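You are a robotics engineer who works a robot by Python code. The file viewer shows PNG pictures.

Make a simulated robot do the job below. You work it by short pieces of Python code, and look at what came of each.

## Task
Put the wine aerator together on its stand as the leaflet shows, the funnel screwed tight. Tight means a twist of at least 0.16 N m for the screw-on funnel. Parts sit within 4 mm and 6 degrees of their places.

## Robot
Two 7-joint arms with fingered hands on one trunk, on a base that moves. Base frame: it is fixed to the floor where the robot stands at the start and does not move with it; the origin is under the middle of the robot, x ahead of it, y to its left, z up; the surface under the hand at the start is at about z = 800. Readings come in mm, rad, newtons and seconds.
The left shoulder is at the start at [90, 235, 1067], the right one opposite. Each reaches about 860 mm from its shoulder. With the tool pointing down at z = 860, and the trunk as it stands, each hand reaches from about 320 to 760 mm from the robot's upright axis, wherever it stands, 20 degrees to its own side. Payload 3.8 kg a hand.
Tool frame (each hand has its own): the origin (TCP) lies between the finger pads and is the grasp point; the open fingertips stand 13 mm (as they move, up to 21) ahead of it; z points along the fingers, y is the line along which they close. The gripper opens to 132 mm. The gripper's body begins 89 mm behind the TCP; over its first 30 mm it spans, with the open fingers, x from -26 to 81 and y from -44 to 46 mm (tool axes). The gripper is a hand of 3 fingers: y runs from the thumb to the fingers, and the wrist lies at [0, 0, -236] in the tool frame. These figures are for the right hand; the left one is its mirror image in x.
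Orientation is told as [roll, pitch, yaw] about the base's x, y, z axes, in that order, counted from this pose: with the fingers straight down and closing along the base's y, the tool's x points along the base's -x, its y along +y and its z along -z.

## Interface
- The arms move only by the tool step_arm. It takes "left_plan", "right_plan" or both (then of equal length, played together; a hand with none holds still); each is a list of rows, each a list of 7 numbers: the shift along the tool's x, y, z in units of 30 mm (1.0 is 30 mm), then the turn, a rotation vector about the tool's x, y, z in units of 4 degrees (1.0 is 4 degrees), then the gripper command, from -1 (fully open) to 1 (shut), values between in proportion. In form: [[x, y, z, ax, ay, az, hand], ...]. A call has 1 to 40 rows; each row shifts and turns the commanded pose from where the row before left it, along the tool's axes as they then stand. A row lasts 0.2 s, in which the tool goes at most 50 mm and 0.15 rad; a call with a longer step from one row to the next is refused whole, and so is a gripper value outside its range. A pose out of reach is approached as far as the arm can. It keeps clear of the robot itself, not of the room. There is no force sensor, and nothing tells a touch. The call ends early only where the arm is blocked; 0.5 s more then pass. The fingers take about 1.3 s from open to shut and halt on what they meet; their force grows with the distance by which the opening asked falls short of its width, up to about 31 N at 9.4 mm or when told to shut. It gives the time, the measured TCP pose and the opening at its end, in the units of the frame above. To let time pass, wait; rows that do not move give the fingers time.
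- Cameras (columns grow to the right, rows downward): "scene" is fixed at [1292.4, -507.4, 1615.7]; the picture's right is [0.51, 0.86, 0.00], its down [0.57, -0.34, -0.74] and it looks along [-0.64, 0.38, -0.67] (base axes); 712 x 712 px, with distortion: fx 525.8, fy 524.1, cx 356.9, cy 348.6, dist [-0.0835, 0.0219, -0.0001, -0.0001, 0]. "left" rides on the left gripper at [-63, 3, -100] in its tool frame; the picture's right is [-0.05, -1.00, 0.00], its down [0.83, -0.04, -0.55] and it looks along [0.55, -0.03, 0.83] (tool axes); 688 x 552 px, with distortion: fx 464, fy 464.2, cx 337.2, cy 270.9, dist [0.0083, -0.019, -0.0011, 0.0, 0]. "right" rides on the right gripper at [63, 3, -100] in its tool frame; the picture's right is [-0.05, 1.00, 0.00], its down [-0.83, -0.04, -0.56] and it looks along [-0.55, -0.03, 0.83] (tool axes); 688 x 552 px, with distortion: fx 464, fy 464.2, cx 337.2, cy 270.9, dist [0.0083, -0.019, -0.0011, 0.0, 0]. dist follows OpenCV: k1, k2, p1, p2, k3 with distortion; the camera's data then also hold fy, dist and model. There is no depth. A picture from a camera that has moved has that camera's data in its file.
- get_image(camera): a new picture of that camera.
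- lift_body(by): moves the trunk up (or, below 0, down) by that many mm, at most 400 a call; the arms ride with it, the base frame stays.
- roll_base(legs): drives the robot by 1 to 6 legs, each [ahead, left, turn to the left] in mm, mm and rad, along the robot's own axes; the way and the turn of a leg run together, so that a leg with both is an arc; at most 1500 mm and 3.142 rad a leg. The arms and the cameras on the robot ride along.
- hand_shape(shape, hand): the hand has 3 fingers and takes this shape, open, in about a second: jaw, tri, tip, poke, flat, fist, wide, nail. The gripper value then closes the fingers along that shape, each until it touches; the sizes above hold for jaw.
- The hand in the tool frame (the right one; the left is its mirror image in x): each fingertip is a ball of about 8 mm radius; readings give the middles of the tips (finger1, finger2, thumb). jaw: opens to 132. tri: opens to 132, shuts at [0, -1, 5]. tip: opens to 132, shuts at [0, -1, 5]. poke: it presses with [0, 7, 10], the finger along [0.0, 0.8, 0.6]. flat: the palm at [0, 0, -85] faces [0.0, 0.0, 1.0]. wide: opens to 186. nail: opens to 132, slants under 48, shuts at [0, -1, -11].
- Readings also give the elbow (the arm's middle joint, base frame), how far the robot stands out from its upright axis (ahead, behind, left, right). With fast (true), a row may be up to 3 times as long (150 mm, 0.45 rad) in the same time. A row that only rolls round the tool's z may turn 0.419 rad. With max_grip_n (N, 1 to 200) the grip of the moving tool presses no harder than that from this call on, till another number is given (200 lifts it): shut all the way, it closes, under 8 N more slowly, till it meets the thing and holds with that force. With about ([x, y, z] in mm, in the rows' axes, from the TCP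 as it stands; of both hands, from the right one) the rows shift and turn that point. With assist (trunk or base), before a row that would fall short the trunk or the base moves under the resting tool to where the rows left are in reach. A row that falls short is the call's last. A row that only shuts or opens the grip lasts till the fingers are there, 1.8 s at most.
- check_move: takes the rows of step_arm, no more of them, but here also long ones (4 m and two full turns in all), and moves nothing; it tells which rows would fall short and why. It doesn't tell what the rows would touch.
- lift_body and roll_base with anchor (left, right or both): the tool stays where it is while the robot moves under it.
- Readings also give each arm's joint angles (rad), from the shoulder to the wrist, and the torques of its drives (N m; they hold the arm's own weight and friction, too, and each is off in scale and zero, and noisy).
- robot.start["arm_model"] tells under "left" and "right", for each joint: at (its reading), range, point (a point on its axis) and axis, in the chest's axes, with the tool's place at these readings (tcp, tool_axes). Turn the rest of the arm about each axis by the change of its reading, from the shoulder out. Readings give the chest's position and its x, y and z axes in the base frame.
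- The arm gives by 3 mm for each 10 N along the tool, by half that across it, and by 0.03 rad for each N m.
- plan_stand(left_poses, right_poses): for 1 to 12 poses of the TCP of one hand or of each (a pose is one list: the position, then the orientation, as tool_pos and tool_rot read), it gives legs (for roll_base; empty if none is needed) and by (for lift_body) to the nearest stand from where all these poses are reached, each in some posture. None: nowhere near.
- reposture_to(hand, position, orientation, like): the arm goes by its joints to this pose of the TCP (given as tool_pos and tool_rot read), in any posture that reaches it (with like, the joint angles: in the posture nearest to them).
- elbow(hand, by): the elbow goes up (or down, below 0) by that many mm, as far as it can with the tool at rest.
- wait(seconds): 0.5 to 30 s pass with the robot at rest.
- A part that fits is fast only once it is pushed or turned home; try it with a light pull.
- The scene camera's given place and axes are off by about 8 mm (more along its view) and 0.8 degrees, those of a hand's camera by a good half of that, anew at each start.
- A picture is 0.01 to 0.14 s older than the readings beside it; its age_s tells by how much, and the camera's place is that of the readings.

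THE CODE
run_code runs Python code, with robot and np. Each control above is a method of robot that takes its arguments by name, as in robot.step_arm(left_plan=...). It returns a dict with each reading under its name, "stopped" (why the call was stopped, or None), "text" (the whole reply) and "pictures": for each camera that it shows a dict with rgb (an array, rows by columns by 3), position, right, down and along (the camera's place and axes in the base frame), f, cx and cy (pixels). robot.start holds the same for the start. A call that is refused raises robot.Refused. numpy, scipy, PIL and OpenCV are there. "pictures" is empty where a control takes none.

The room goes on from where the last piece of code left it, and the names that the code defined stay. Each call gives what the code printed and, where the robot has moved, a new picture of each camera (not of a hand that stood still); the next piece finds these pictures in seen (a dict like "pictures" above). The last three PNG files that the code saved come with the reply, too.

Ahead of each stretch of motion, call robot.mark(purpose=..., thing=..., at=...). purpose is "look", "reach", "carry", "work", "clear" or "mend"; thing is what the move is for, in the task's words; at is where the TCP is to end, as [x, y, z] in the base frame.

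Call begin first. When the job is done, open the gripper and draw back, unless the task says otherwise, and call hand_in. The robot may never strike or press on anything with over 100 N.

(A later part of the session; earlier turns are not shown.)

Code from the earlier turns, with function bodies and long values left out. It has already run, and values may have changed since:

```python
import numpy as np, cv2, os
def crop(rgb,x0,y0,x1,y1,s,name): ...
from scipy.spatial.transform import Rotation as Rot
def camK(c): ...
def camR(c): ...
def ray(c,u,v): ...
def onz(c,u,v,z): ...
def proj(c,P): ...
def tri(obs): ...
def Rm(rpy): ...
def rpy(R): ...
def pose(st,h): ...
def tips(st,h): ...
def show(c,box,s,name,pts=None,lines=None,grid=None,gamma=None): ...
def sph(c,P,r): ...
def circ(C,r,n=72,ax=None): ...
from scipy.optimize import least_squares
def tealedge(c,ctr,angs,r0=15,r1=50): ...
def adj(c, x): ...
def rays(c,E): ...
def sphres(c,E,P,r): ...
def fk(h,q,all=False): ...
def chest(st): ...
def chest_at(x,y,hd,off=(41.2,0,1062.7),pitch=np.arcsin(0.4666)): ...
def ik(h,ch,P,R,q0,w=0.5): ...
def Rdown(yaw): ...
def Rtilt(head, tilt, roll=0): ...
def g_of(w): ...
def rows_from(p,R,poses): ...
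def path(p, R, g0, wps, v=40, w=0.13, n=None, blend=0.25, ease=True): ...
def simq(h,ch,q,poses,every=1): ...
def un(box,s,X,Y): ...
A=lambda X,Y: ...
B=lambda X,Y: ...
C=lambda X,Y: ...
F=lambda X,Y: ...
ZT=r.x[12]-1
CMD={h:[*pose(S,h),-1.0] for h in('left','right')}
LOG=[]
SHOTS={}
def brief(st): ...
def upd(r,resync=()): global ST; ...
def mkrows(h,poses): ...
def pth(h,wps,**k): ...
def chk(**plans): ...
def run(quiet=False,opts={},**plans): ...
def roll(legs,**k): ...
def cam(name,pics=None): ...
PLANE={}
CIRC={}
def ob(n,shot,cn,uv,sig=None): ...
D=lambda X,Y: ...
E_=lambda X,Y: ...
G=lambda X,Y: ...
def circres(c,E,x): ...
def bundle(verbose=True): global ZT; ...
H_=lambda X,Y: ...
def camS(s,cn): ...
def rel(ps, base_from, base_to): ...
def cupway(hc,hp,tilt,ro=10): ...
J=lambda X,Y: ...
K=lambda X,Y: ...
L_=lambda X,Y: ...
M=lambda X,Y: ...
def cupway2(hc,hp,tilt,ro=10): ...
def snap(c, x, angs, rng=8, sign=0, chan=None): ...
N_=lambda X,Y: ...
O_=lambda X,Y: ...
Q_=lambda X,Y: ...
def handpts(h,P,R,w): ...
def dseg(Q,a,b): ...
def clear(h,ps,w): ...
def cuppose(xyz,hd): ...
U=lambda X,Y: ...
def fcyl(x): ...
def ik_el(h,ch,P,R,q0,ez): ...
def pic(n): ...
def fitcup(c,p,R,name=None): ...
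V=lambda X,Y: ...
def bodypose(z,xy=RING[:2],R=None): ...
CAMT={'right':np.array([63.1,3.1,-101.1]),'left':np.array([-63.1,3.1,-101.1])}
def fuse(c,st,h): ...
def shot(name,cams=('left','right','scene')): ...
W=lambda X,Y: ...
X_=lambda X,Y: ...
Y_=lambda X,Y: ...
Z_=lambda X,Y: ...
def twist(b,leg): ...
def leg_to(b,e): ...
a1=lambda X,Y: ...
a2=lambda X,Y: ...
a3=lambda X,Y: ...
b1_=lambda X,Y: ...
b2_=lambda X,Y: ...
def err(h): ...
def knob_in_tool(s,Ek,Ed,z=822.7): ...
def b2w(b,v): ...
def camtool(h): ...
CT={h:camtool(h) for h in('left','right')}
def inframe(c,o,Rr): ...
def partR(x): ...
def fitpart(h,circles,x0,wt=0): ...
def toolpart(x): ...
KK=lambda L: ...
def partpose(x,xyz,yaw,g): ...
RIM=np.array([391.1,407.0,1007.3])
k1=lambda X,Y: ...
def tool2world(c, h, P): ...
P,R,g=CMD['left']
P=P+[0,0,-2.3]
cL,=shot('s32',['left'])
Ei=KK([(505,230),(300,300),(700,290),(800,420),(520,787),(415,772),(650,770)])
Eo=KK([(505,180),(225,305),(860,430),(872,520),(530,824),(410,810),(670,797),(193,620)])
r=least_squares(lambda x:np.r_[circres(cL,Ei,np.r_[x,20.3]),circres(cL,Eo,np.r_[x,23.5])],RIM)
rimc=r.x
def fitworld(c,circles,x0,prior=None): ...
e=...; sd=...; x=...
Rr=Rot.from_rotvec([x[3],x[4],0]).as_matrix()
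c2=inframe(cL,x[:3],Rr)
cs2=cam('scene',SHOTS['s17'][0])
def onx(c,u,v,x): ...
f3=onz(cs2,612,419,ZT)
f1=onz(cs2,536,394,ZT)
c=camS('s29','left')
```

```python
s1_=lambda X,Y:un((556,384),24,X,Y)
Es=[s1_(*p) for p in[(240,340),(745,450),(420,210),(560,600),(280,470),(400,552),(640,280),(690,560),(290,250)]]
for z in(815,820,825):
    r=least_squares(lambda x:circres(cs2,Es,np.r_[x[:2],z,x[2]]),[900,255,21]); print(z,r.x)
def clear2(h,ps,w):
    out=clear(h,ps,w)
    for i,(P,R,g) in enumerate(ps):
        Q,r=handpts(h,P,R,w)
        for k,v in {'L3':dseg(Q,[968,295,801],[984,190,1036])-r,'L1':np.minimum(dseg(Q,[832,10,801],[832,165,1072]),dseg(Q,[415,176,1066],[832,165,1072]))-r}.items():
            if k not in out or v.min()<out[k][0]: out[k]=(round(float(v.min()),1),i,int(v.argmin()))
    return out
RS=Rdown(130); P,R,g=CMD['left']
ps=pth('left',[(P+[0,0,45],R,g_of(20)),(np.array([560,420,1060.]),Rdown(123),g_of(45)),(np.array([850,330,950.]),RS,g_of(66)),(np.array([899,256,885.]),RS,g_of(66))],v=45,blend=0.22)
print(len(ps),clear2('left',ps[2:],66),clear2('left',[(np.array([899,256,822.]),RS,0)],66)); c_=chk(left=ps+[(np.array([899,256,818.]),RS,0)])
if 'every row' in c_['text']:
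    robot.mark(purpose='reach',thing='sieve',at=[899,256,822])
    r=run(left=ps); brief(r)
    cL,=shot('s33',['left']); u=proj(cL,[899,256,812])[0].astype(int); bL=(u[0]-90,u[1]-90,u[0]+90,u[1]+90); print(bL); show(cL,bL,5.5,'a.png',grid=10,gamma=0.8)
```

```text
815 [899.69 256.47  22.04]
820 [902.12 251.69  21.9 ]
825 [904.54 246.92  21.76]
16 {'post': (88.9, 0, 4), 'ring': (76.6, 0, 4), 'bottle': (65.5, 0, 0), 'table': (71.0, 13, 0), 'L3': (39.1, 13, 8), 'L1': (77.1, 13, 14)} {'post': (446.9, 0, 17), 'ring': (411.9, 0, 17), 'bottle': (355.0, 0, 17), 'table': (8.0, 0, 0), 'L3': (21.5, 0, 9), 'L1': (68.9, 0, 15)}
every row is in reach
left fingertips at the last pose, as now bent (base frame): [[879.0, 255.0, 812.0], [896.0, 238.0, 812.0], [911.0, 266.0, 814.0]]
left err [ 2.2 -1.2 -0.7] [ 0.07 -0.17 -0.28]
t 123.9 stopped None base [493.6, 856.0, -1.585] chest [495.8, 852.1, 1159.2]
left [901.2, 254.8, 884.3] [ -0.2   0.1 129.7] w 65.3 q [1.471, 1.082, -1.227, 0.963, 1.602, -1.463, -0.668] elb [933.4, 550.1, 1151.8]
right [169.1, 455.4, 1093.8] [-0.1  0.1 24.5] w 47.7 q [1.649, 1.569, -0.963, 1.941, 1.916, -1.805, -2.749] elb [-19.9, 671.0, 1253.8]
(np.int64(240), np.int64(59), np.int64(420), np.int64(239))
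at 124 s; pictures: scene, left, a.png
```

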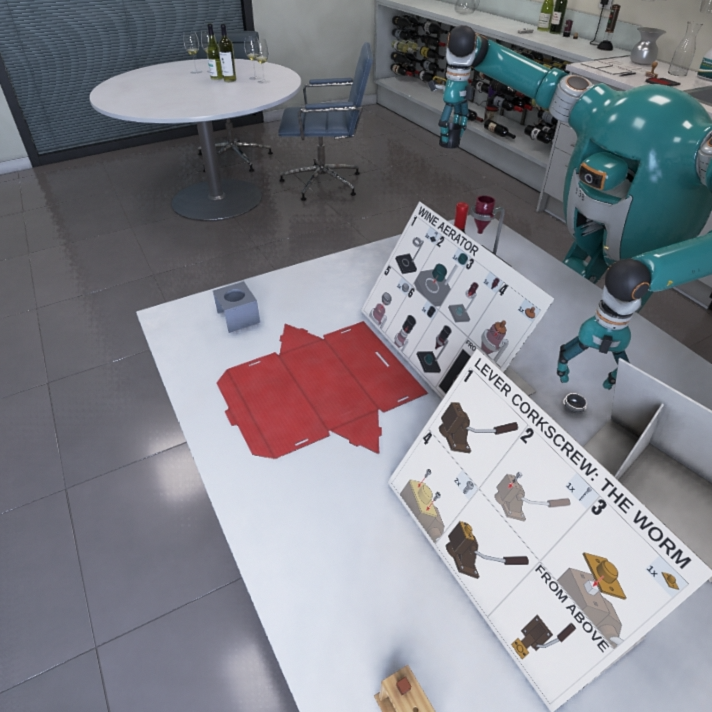

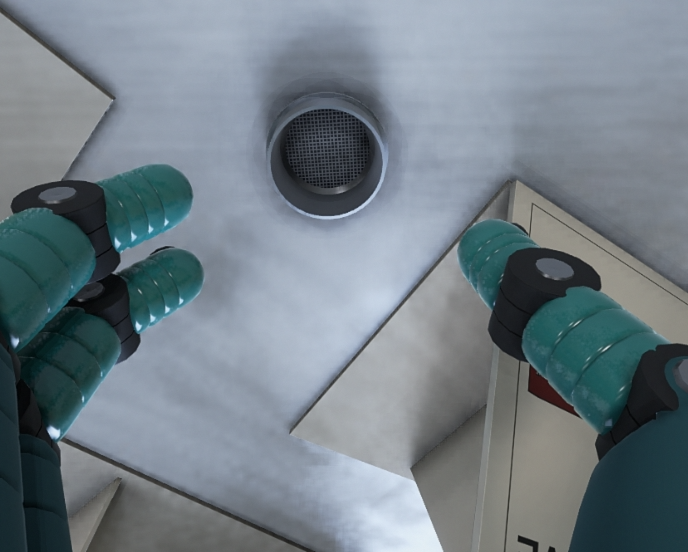

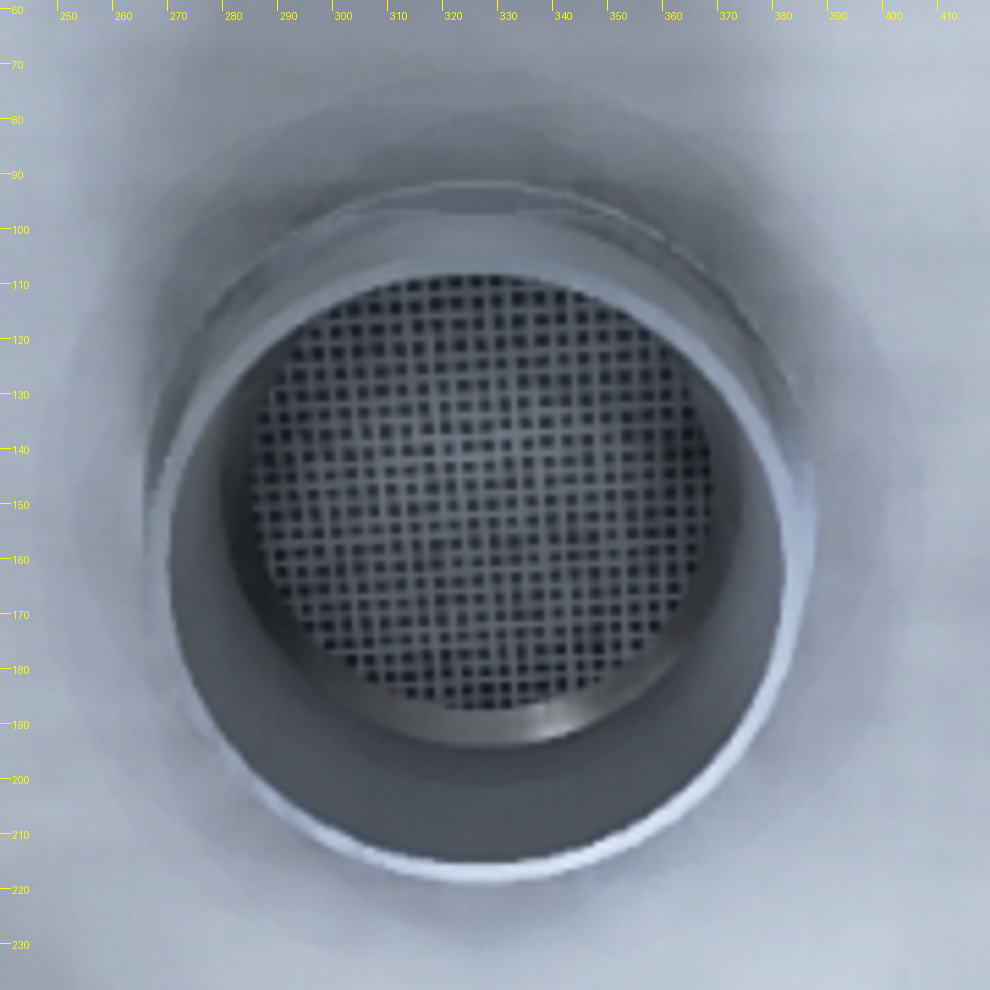

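```python
t1=lambda X,Y:un((240,59),5.5,X,Y); TT=lambda L:[t1(*q) for q in L]
Esi=[s1_(*p) for p in[(268,345),(717,445),(420,243),(560,570),(300,448),(410,522),(630,300),(665,535),(305,275)]]
Eti=TT([(168,560),(785,555),(478,273),(478,862),(260,358),(695,355),(260,775),(700,775)])
CIRC['sievein']=dict(x=[900,255,818,20.5],obs=[('s33','left',Eti),('s17','scene',Esi)])
CIRC['rim2']['obs'].append(('s29','left',[un((200,90),4,*q) for q in[(495,87),(186,340),(230,215),(836,400),(815,515)]]))
ob('l1f','s17','scene',un((480,280),4.5,253,502),0.6); ob('l1f','s33','left',(115,98.5),1); PLANE['l1f']=1.5
bundle(); c=camS('s33','left'); sv=CIRC['sievein']['x']
for nm,E in[('top outer',[(478,884),(808,580),(245,790),(715,790),(478,256),(700,335),(250,343)]),('flange',[(478,181),(300,230),(655,230),(180,370),(780,375),(143,490)]),('collar foot',[(478,213),(390,222),(570,222)]),('inner low',[(478,748),(220,480),(742,480),(300,665),(660,665)]),('mesh',[(478,710),(250,470),(715,470),(315,635),(650,635)])]:
    r=least_squares(lambda x:circres(c,TT(E),np.r_[sv[:2],x]),[812,21]); print(nm,r.x,np.round(r.fun,1))
```

```text
scene [-3.18 -2.3   4.11 -0.41  0.18 -0.48] +- [1.88 2.62 1.27 0.12 0.09 0.06]
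right [ 6.07 -9.52 -1.26 -0.06  0.07  0.12] +- [0.61 0.53 0.6  0.1  0.11 0.1 ]
left [ 4.08 -0.3   6.11 -0.13 -0.55  0.29] +- [0.65 0.6  0.72 0.19 0.23 0.25]
ZT 800.9816161150521 0.7856426182273952 rms 0.4596664626906532
cuprim [699.63 504.27 824.66  24.86] +- [0.73 0.65 0.85 0.17]
ringout [391.1  406.85 977.94  33.02] +- [0.57 0.49 0.85 0.2 ]
seat [392.03 407.15 820.77  30.45] +- [0.94 0.57 1.22 0.29]
rim2 [ 391.02  406.91 1007.64   23.42] +- [0.53 0.48 0.96 0.19]
ftop [ 929.62 -332.68  852.4    29.52] +- [0.88 0.82 2.07 0.33]
fbot [ 929.62 -332.22  800.62   27.78] +- [0.94 0.85 2.67 0.64]
disc [ 736.41 -421.54  802.96   19.5 ] +- [0.91 0.57 1.84 0.23]
sievein [900.56 252.74 819.49  20.07] +- [0.57 0.66 0.97 0.17]
outliers [('ringout', 's0', 'left', array([-1.2,  0. ,  0.5,  1. ,  0.3, -0.3, -0.5, -0.3,  0.2,  0.4,  1.6,  0.5])), ('ftop', 's20', 'right', array([ 0.2,  0.2,  1. , -1.1, -1.7, -0.9,  0.8,  0.2]))]
top outer [820.36  21.36] [ 0.2 -0.3 -0.2  0.2  0.3 -0.7  0.5]
flange [809.21  22.99] [-0.2 -0.3 -0.2  0.6  0.9 -0.8]
collar foot [818.69  23.44] [ 0.3  0.1 -0.4]
inner low [803.23  18.34] [-1.1 -0.7  0.2  0.1  1.6]
mesh [801.01  16.56] [-0.4 -0.4  0.2 -0.1  0.8]
at 124 s; pictures: none, as the robot has not moved
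```

```python
def actual(s,h): 
    return SHOTS[s][0][h]['position']-pose(SHOTS[s][1],h)[1]@CAMT[h]
eL=actual('s33','left')-CMD['left'][0]; print(eL)
tL=np.array([sv[0],sv[1],821.8])-RS@[0,0.9,0]-0.7*eL
ps=pth('left',[(tL+[0,0,25],RS,g_of(62)),(tL,RS,g_of(56))],v=22)
r=run(left=ps); print(tips(r,'left'))
cL,=shot('s34',['left']); a=actual('s34','left'); print(a,RS.T@(sv[:3]-a))
show(cL,(200,110,460,370),4,'a.png',grid=10,gamma=0.8,lines=[proj(cL,circ(sv[:3],sv[3]))])
```

```text
[ 0.95 -1.52 -1.21]
left err [ 2.01  1.01 -3.15] [ 0.14 -0.26 -0.22]
[[867.93 240.98 814.31]
 [881.96 222.73 813.03]
 [929.97 278.83 815.68]]
[901.75 255.67 819.39] [ 1.47  2.79 -0.1 ]
at 125 s; pictures: scene, left, a.png
```

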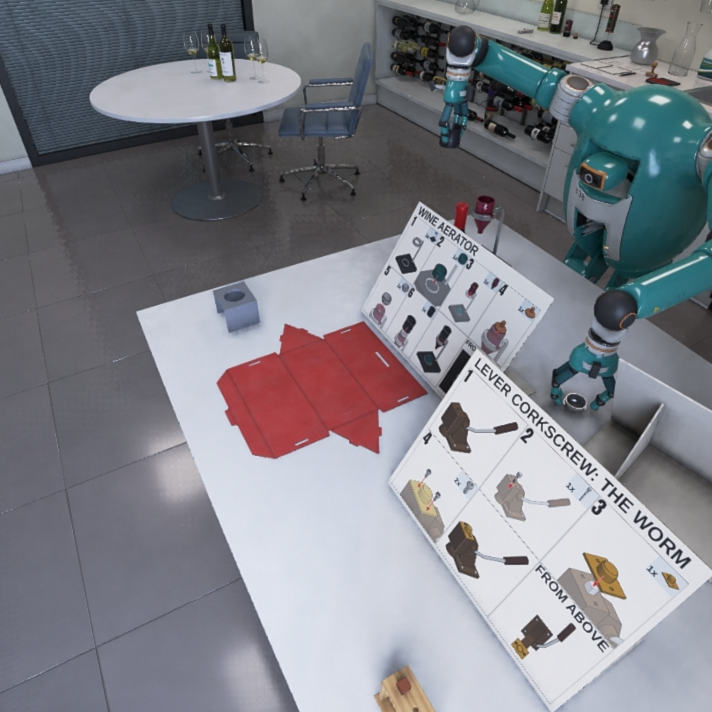

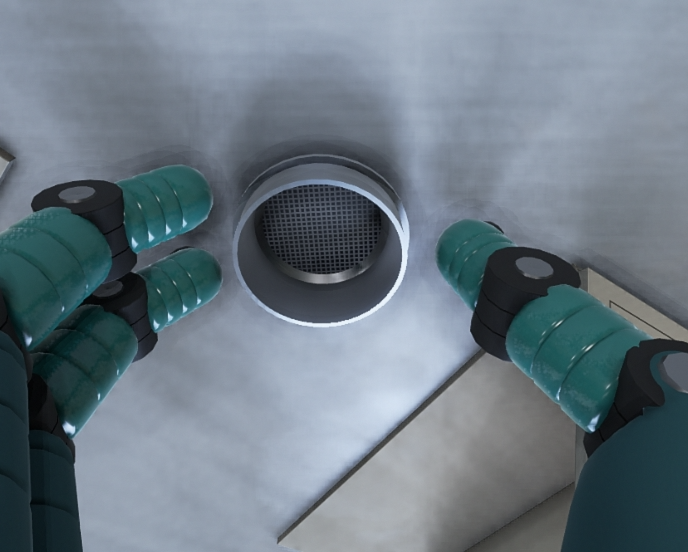

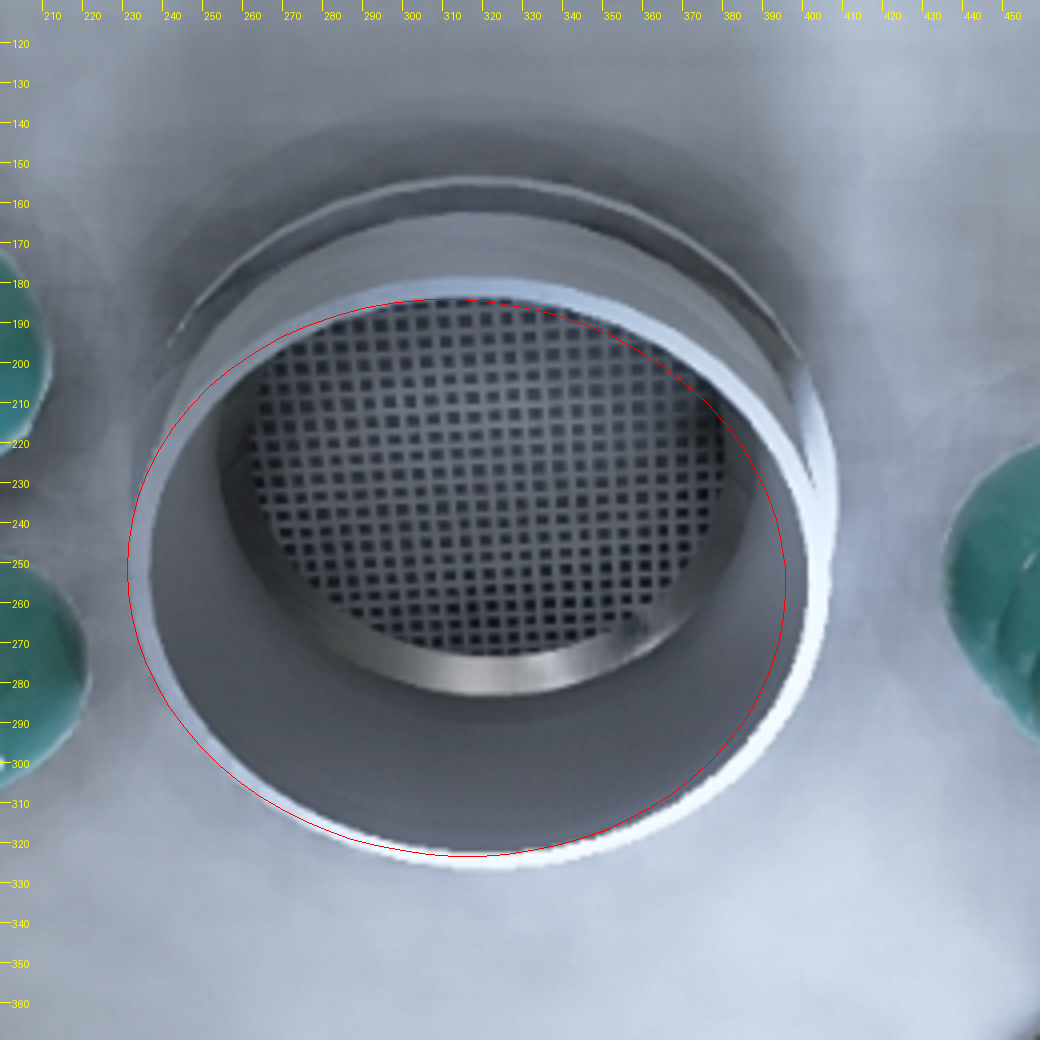

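```python
tL=CMD['left'][0]+RS@[1.0,0.4,0]+[0,0,1.6]
r=run(left=[(tL,RS,g_of(52)),(tL,RS,1.0)],opts=dict(max_grip_n=10)); print(r['left_gripper_width'],r['left_fingertips'],tips(r,'left'))
cL,=shot('s35',['left'])
show(cL,(200,110,460,370),4,'a.png',grid=10,gamma=0.8)
```

```text
left err [ 0.48 -0.66 -2.55] [ 0.05 -0.33 -0.22]
35.0 [[-11.9, 26.6, 5.1], [12.2, 25.5, 5.1], [-0.2, -26.7, 3.4]] [[873.37 244.83 816.43]
 [889.64 227.01 816.51]
 [921.81 269.94 818.43]]
at 127 s; pictures: scene, left, a.png
```

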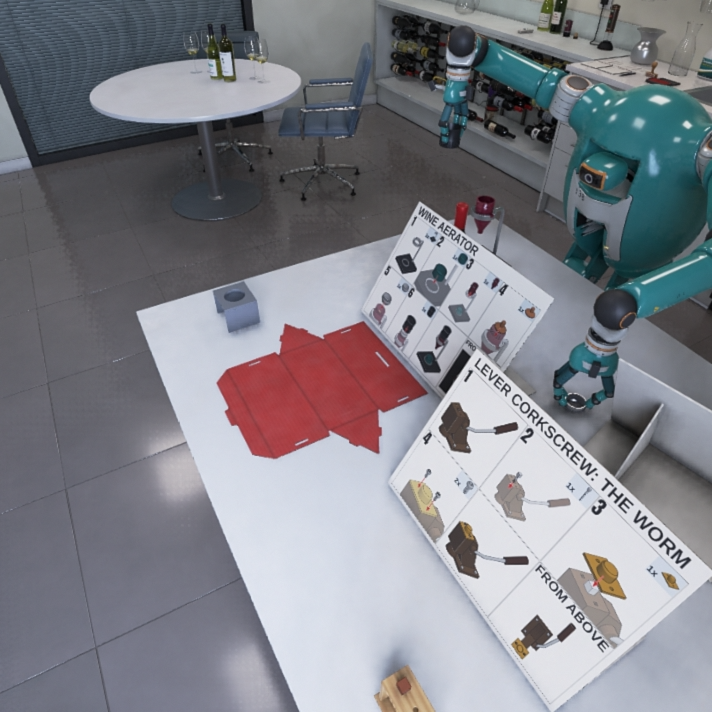

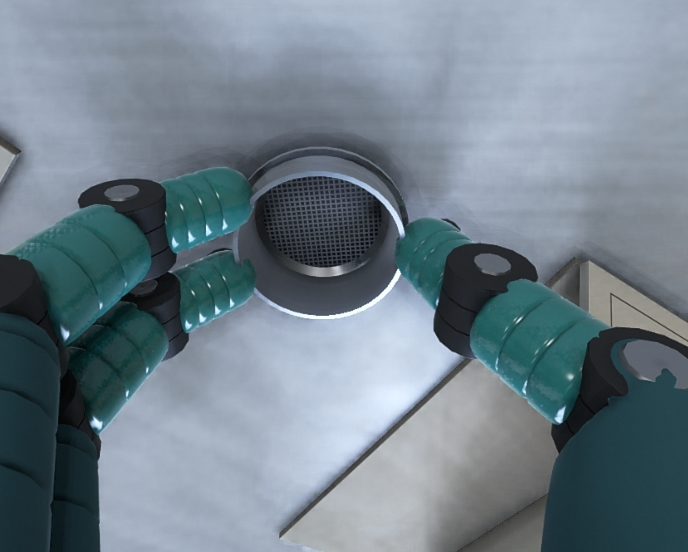

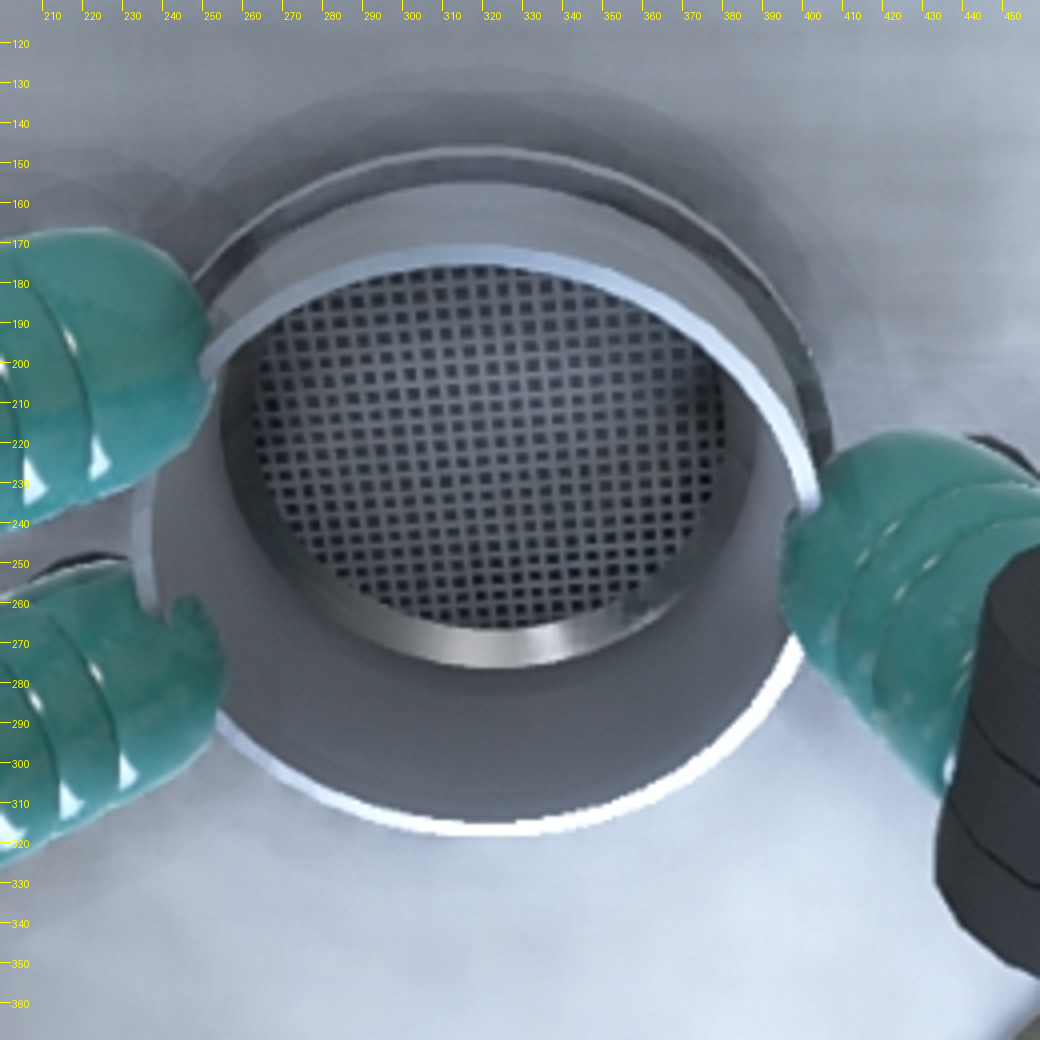

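```python
k1=lambda X,Y:un((200,110),4,X,Y)
SV=lambda a,b,c_:[(KK(a),18.6,20.07),(KK(b),8.3,23.0),(KK(c_),2.3,18.34)]
x35,e=fitpart('left',SV([(475,264),(153,540),(485,823),(250,353),(700,352),(790,470),(280,765),(700,760)],[(478,145),(250,225),(700,222),(832,430)],[(490,669),(220,420),(758,420),(330,615),(660,610)]),[0,1,20,0,0]); print(toolpart(x35),e)
SIV=np.r_[x35[:3],0,0]; P,R,g=CMD['left']
ps=pth('left',[(P+[0,3,50],R,1),(np.array([845,335,965.]),RS,1),(np.array([560,415,1055.]),Rdown(123),1),partpose(SIV,[430,409,1043],120,1),partpose(SIV,[391.3,407,1030],120,1),partpose(SIV,[391.3,407,1014],120,1)],v=42,blend=0.2)
print(len(ps),clear2('left',ps[:-2],40)); c_=chk(left=ps)
if 'every row' in c_['text']:
    robot.mark(purpose='carry',thing='sieve',at=partpose(SIV,[391.3,407,1000],120,1)[0].tolist())
    r=run(left=ps); brief(r); print(r['left_fingertips'])
    cL,=shot('s36',['left'])
    show(cL,(200,90,460,350),4,'a.png',grid=10,gamma=0.7,lines=[proj(cL,circ([391.3,407,1007.7],23.5))])
```

```text
pos [-0.59  1.21 19.65] tilt(deg) [-0.09 -0.84] [-1.22  0.31  0.53  1.79  1.22  0.54 -0.33 -0.52 -1.68 -0.29  0.29  0.22 -0.98 -0.13 -0.61  0.23  0.61 -0.   -0.  ]
18 {'post': (79.2, 15, 4), 'ring': (70.4, 15, 4), 'bottle': (69.7, 14, 1), 'table': (30.2, 0, 0), 'L3': (30.6, 0, 9), 'L1': (68.3, 0, 15)}
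every row is in reach
left fingertips at the last pose, as now bent (base frame): [[364.0, 405.0, 1027.0], [376.0, 384.0, 1027.0], [415.0, 421.0, 1028.0]]
left err [-0.14 -0.7  -2.35] [-0.26  0.11 -0.02]
t 131.0 stopped None base [493.7, 856.0, -1.585] chest [496.1, 852.1, 1159.4]
left [392.5, 406.4, 1031.3] [  0.2   0.2 120. ] w 35.0 q [1.976, 0.361, -1.216, 1.306, 1.707, -1.677, 0.34] elb [676.9, 490.1, 1233.8]
right [169.4, 455.3, 1093.8] [ 0.1  0.1 24.5] w 47.8 q [1.648, 1.567, -0.963, 1.941, 1.916, -1.803, -2.749] elb [-19.9, 671.0, 1253.8]
[[-11.9, 26.6, 5.1], [12.2, 25.5, 5.1], [-0.2, -26.7, 3.4]]
at 131 s; pictures: scene, left, a.png
```

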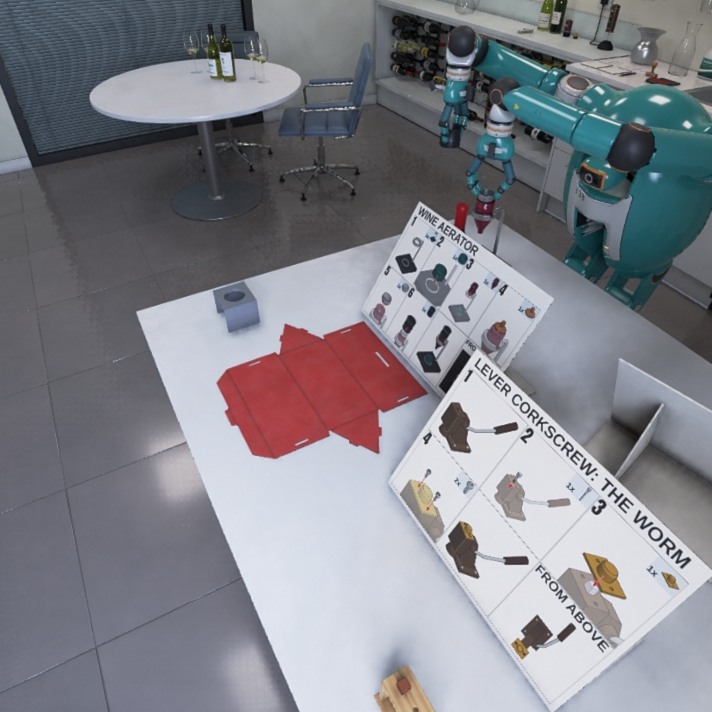

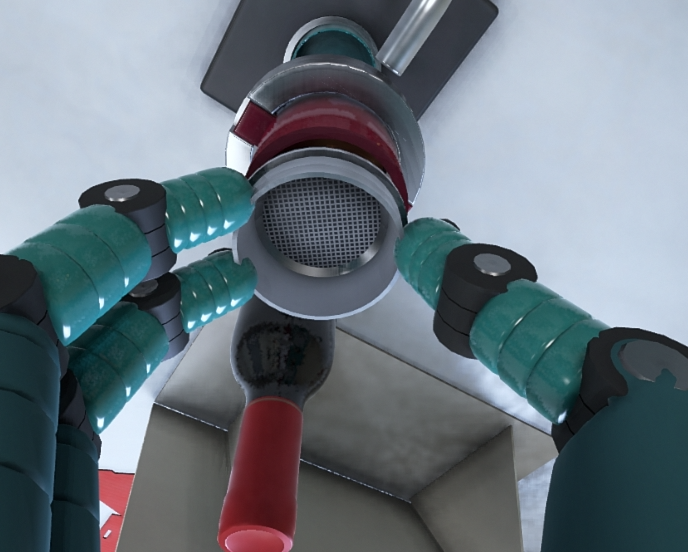

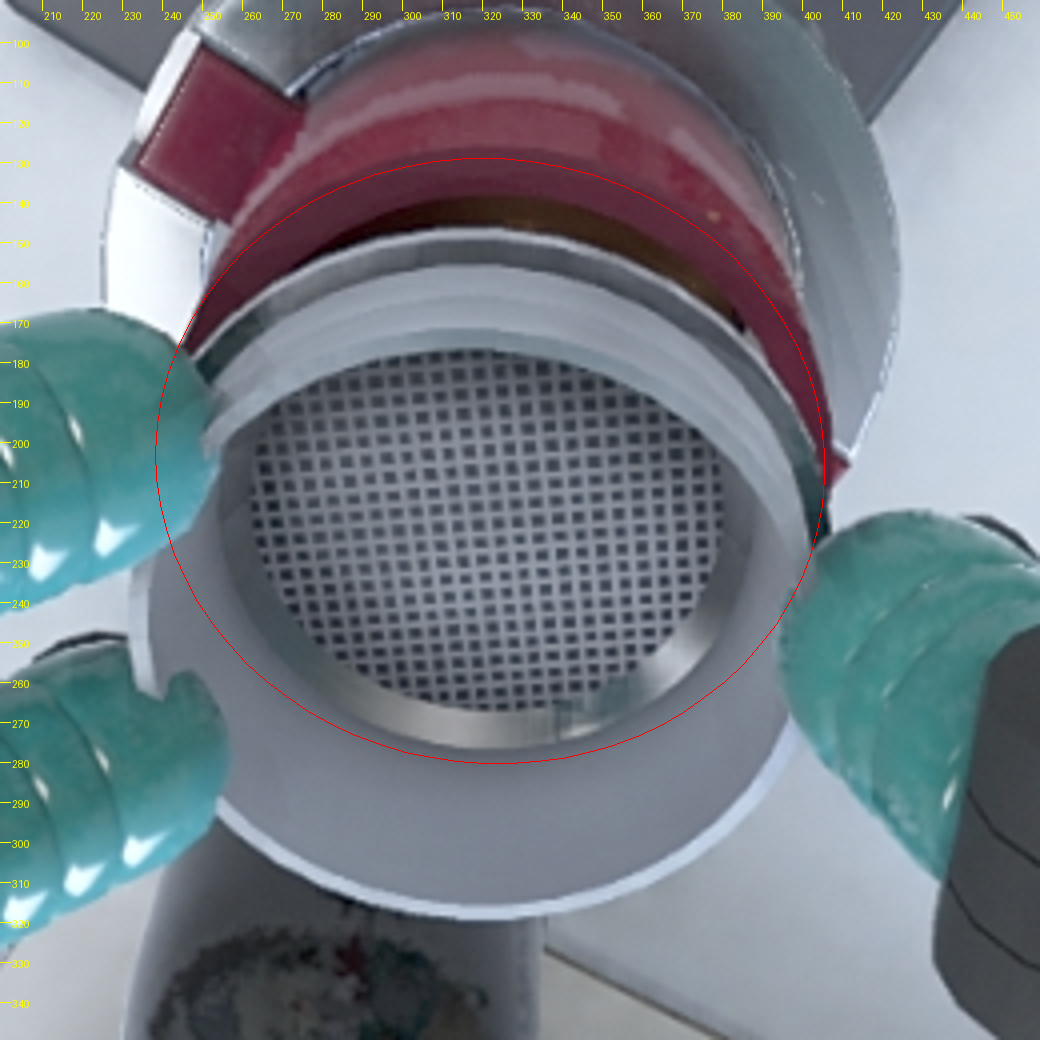

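```python
k1=lambda X,Y:un((200,90),4,X,Y)
Ei=KK([(490,197),(330,238),(640,235),(735,312),(410,205),(570,207)]); Eo=KK([(490,150),(186,335),(230,268),(320,195),(650,190),(760,285),(815,385)])
r=least_squares(lambda x:np.r_[circres(cL,Ei,np.r_[x,20.3]),circres(cL,Eo,np.r_[x,23.5]),(x[2]-1007.7)/0.8],RIM); print('rim',r.x,r.fun)
sb=tool2world(cL,'left',x35[:3]); off=sb-r.x; print('sieve',sb,'offset',off)
if np.hypot(*off[:2])<2.5:
    P,R,g=CMD['left']; d=np.r_[-off[:2],0]; dz=off[2]+7.3+1.2
    r=run(left=[(P+d+[0,0,-1.0],R,g)]+[(P+d+[0,0,-dz*s],R,g) for s in(0.35,0.6,0.82,1)]); print(r['left_fingertips'],tips(r,'left'),r['left_joint torques'],LOG[-2]['left_joint torques'])
    cL,cS=shot('s37',['left','scene']); print('sieve',tool2world(cL,'left',x35[:3]))
    show(cL,(200,90,460,350),4,'a.png',grid=10,gamma=0.7,lines=[proj(cL,circ([391.3,407,1007.7],23.5))])
```

```text
rim [ 391.33  407.42 1006.88] [-0.42 -0.95 -0.52 -1.37 -0.87 -0.56  0.25  0.41  0.91  1.    0.67  1.73  0.69 -1.02]
sieve [ 391.51  406.66 1009.9 ] offset [ 0.18 -0.76  3.02]
left err [-1.36 -0.06 -1.43] [-0.26  0.11 -0.14]
[[-11.9, 26.6, 5.1], [12.2, 25.5, 5.1], [-0.2, -26.7, 3.4]] [[ 362.1   404.85 1015.67]
 [ 375.05  384.5  1015.74]
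 [ 414.15  421.25 1017.19]] [15.47, 4.99, 5.48, -0.51, -0.15, 0.08, -0.04] [16.11, 5.29, 6.12, -0.66, -0.15, 0.04, 0.06]
sieve [ 390.06  408.07 1000.87]
at 132 s; pictures: scene, left, a.png
```

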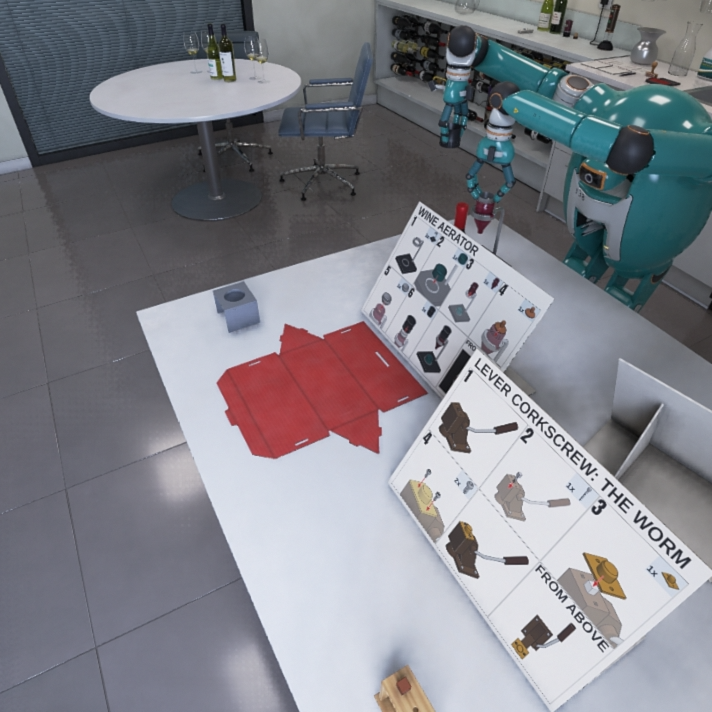

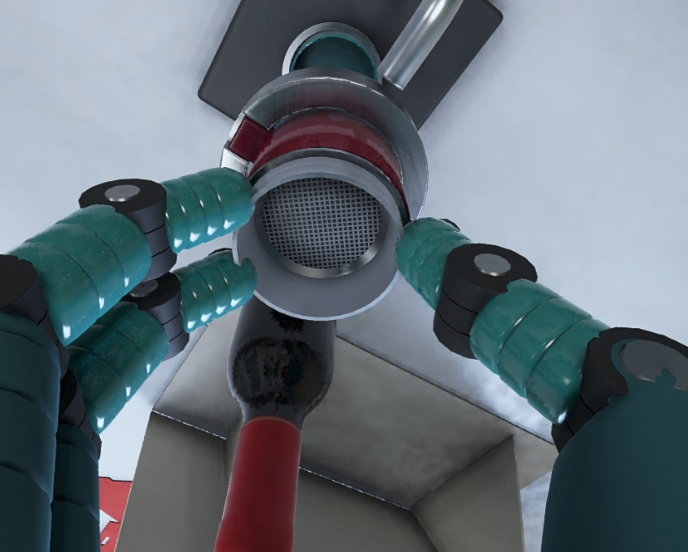

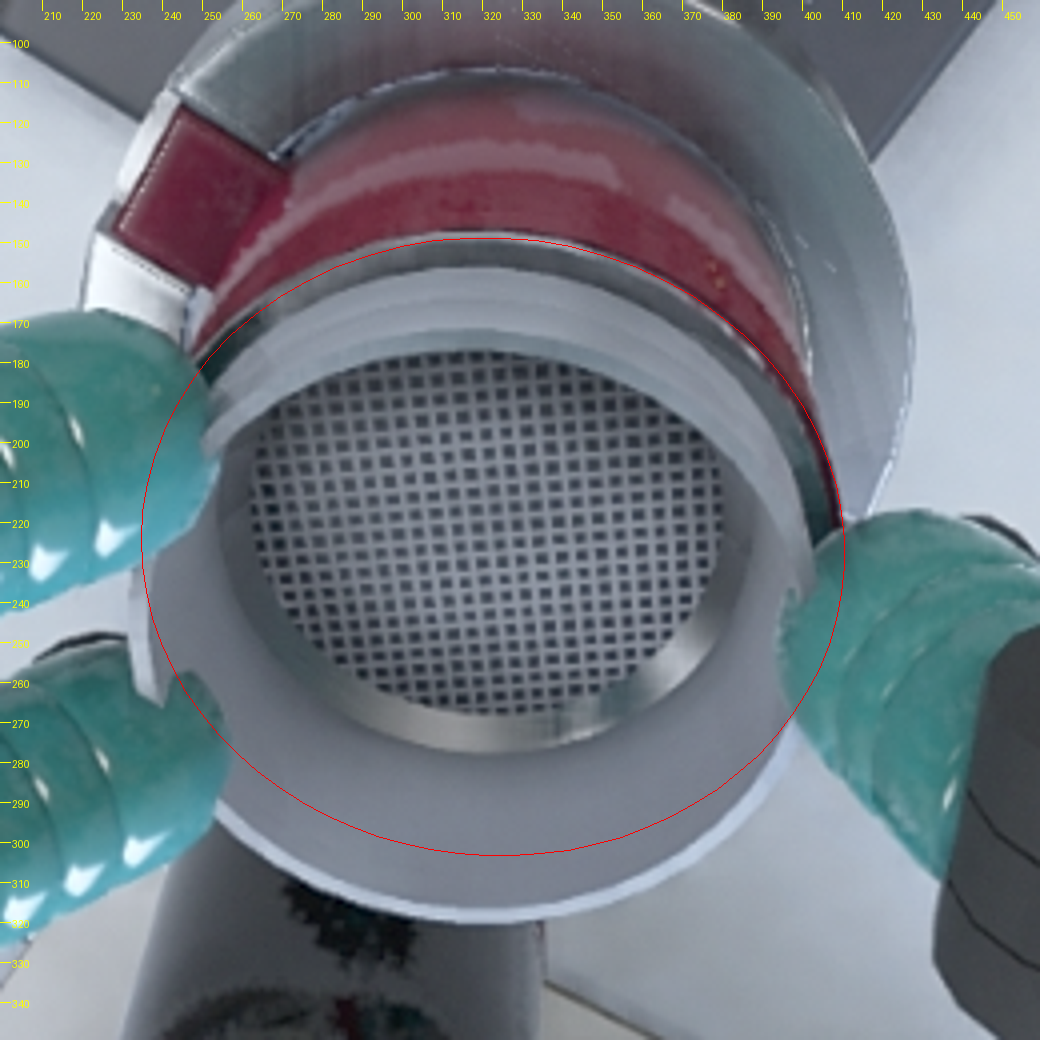

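```python
P,R,g=CMD['left']
robot.mark(purpose='clear',thing='sieve',at=[560,440,1030])
ps=[(P,R,g_of(54))]+path(P,R,g_of(54),[(P+[0,0,25],R,g_of(56)),(P+[8,2,55],R,g_of(60))],v=28)
r=run(left=ps)
cL,cR,cS=shot('s38')
show(cL,(180,60,440,320),4,'a.png',grid=10,gamma=0.7,lines=[proj(cL,circ([391.2,407,1007.7+11.3],20.07))])
show(cR,(140,120,500,460),3,'b.png',grid=20,gamma=0.5)
show(cS,(455,170,520,250),12,'c.png',grid=5)
```

```text
left err [ 1.44  2.04 -2.23] [-0.23  0.06 -0.19]
at 135 s; pictures: scene, left, a.png, b.png, c.png
```

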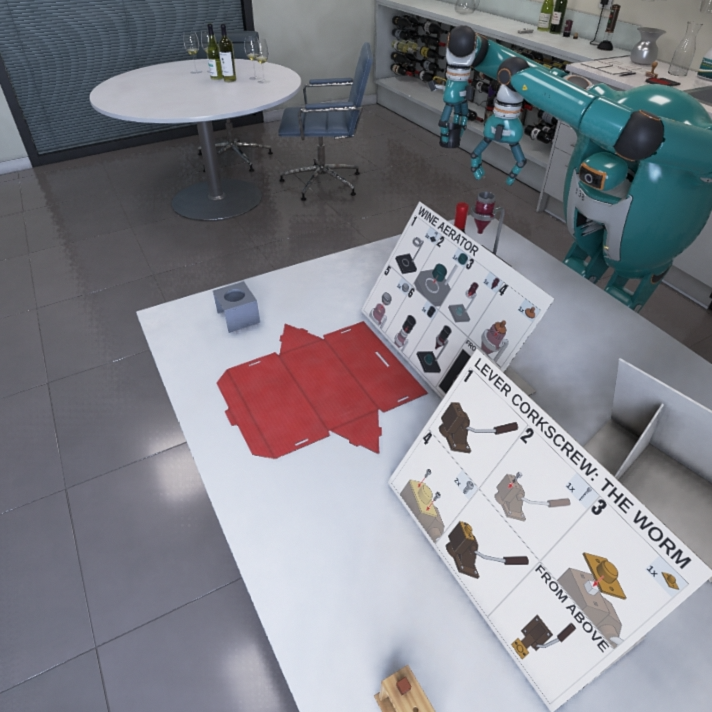

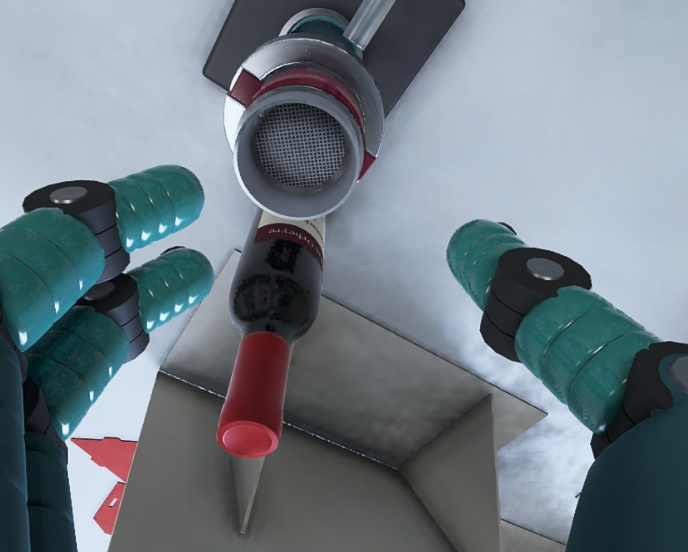

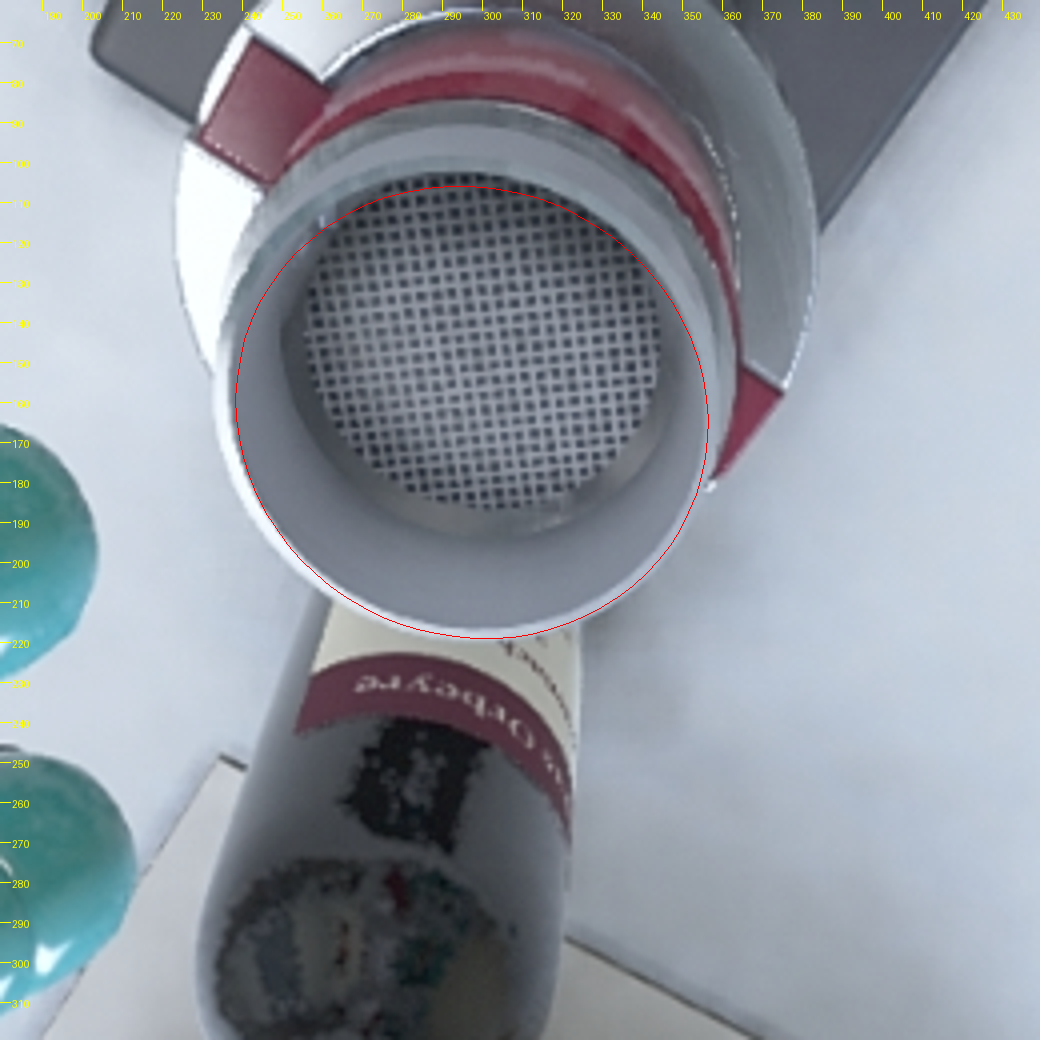

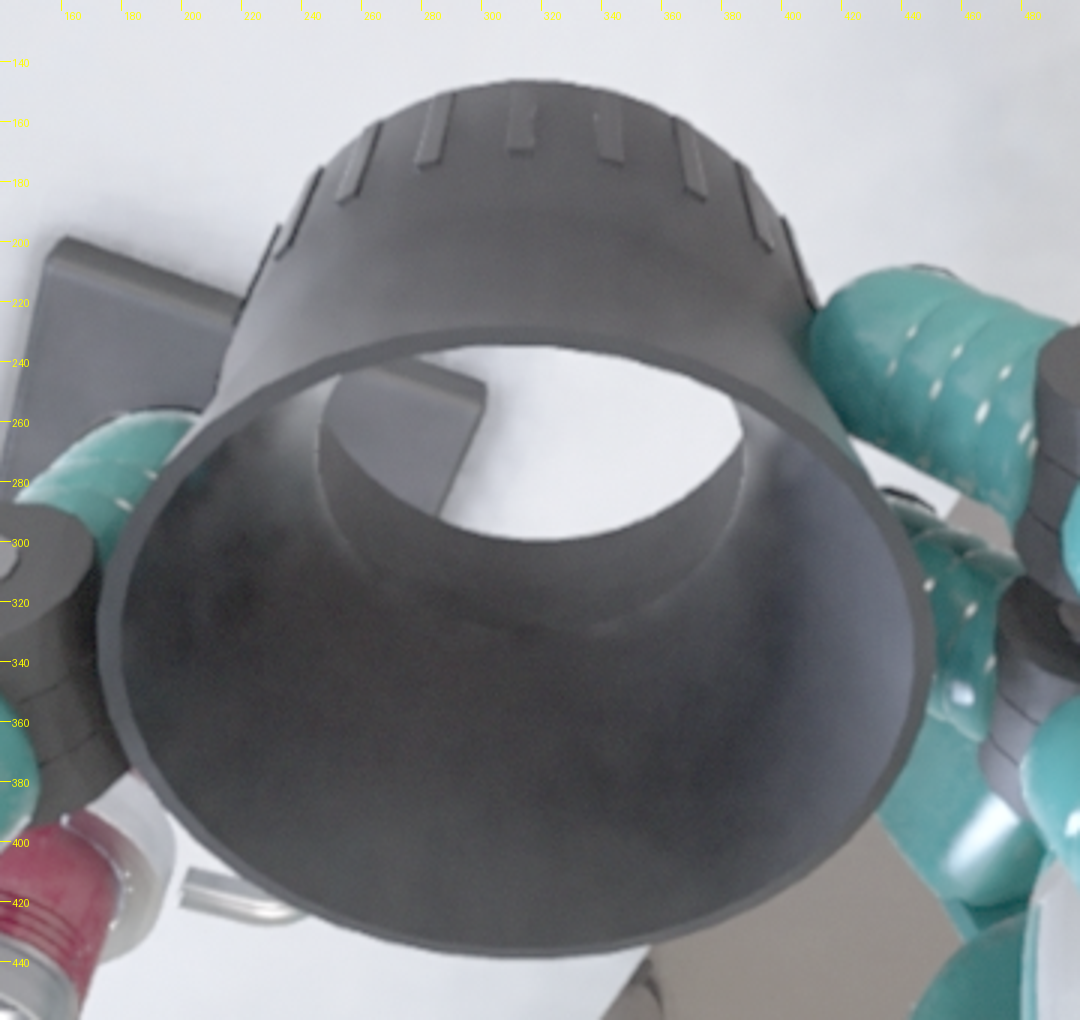

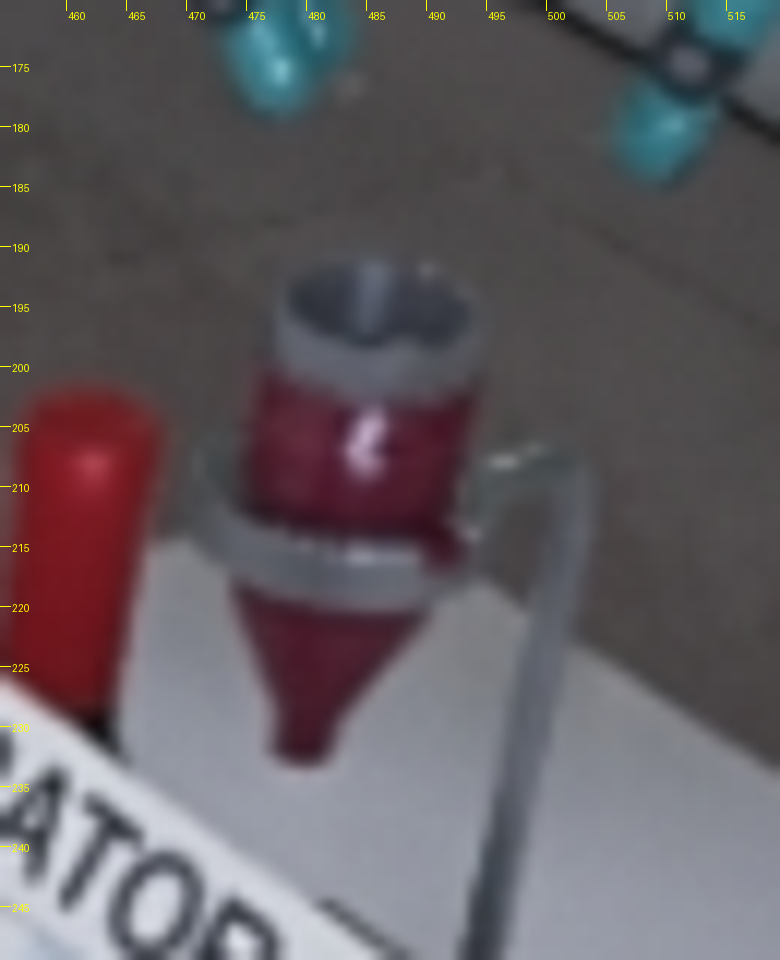

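```python
def funfit(raw,x0,name=None):
    c=dict(CT['right']); c['rgb']=raw['rgb']; x=np.array(x0,float)
    for it in range(2):
        c2=inframe(c,x[:3],partR(x))
        Et=snap(c2,[0,0,51.5,29.5],np.r_[-40:41:10],4,0); Eb=snap(c2,[0,0,0,27.8],180+np.r_[-50:51:10],4,1)
        Eh=snap(c2,[0,0,FH,18.9],np.r_[-45:46:9],4,-1)
        x,e=fitpart('right',[(Et,51.5,29.5),(Eb,0,27.8),(Eh,FH,18.9)],x)
    c2=inframe(c,x[:3],partR(x))
    if name: show(c,(140,120,500,460),3,name,gamma=0.5,pts=np.vstack([Et,Eb,Eh]),lines=[proj(c2,circ([0,0,51.5],29.5)),proj(c2,circ([0,0,0],27.8)),proj(c2,circ([0,0,FH],18.9))])
    return x,e
f1=lambda X,Y:un((140,120),3,X,Y); FF=lambda L:[f1(*q) for q in L]
T22=FF([(108,650),(937,665),(525,340),(535,960),(225,432),(830,440),(230,868),(830,870),(130,540),(910,545)]); B22=FF([(535,81),(420,105),(650,105),(350,148),(720,148)]); H22=FF([(540,537),(420,510),(660,508),(350,455),(725,465)])
T38=FF([(97,645),(933,660),(520,327),(530,959),(215,407),(820,420),(220,865),(830,865),(122,525),(905,535)]); B38=FF([(532,79),(415,104),(650,104),(345,148),(718,146)]); H38=FF([(538,541),(420,508),(660,512),(350,457),(725,465)])
x22,e=fitpart('right',[(T22,51.5,29.5),(B22,0,27.8)],[0,0,29,0,0]); print(toolpart(x22),e)
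c2=inframe(CT['right'],x22[:3],partR(x22)); r=least_squares(lambda v:circres(c2,H22,np.r_[0,0,v[0],18.9]),[15]); FH=r.x[0]; print('throat low',FH,r.fun)
x38,e=fitpart('right',[(T38,51.5,29.5),(B38,0,27.8),(H38,FH,18.9)],[0,0,29,0,0]); print(toolpart(x38),e)
for s in('s21','s22','s26','s38'):
    x,e=funfit(SHOTS[s][0]['right'],x22 if s!='s38' else x38,'a.png'); print(s,toolpart(x),np.std(e))
PLK=np.array([565,440,1005.]); RLK=Rtilt(190,40,180)
cv=dict(CT['left']); cv['position']=PLK+RLK@CT['left']['position']; cv['right'],cv['down'],cv['along']=camR(CT['left'])@RLK.T; print(cv['position'],proj(cv,[[391,407,978],[391,407,1007],[391,407,1045],[391,407,900]]))
```

```text
pos [ 1.28  0.75 27.88] tilt(deg) [ 0.6  -0.18] [ 0.6   1.01 -0.11  0.3   0.5  -1.04 -0.07 -1.47 -0.36  0.9  -0.73 -0.22 -0.13  0.07  0.53  0.   -0.  ]
throat low 8.802145117420464 [ 3.78  0.75  1.34 -4.18 -4.87]
pos [ 1.57  0.78 27.44] tilt(deg) [ 0.01 -1.19] [ 0.66  1.16  1.38  0.89 -1.35 -2.1  -0.53 -0.92  0.68  0.91 -0.35 -0.15  0.39 -0.18  1.03  2.8   1.5   0.52 -4.28 -4.78  0.   -0.  ]
s21 pos [ 1.48  0.16 27.06] tilt(deg) [ 4.51 -7.88] 1.9976148885510845
s22 pos [ 1.59  0.05 27.99] tilt(deg) [4.97 0.99] 1.768624195867786
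s26 pos [ 1.68  0.6  28.42] tilt(deg) [0.08 3.21] 1.072878593761605
s38 pos [ 1.99  0.8  27.82] tilt(deg) [-1.59  2.05] 0.4881977330858237
[ 671.77  457.65 1039.79] [[329.01 302.44]
 [327.31 348.96]
 [324.94 414.09]
 [333.12 189.09]]
at 135 s; pictures: a.png
```

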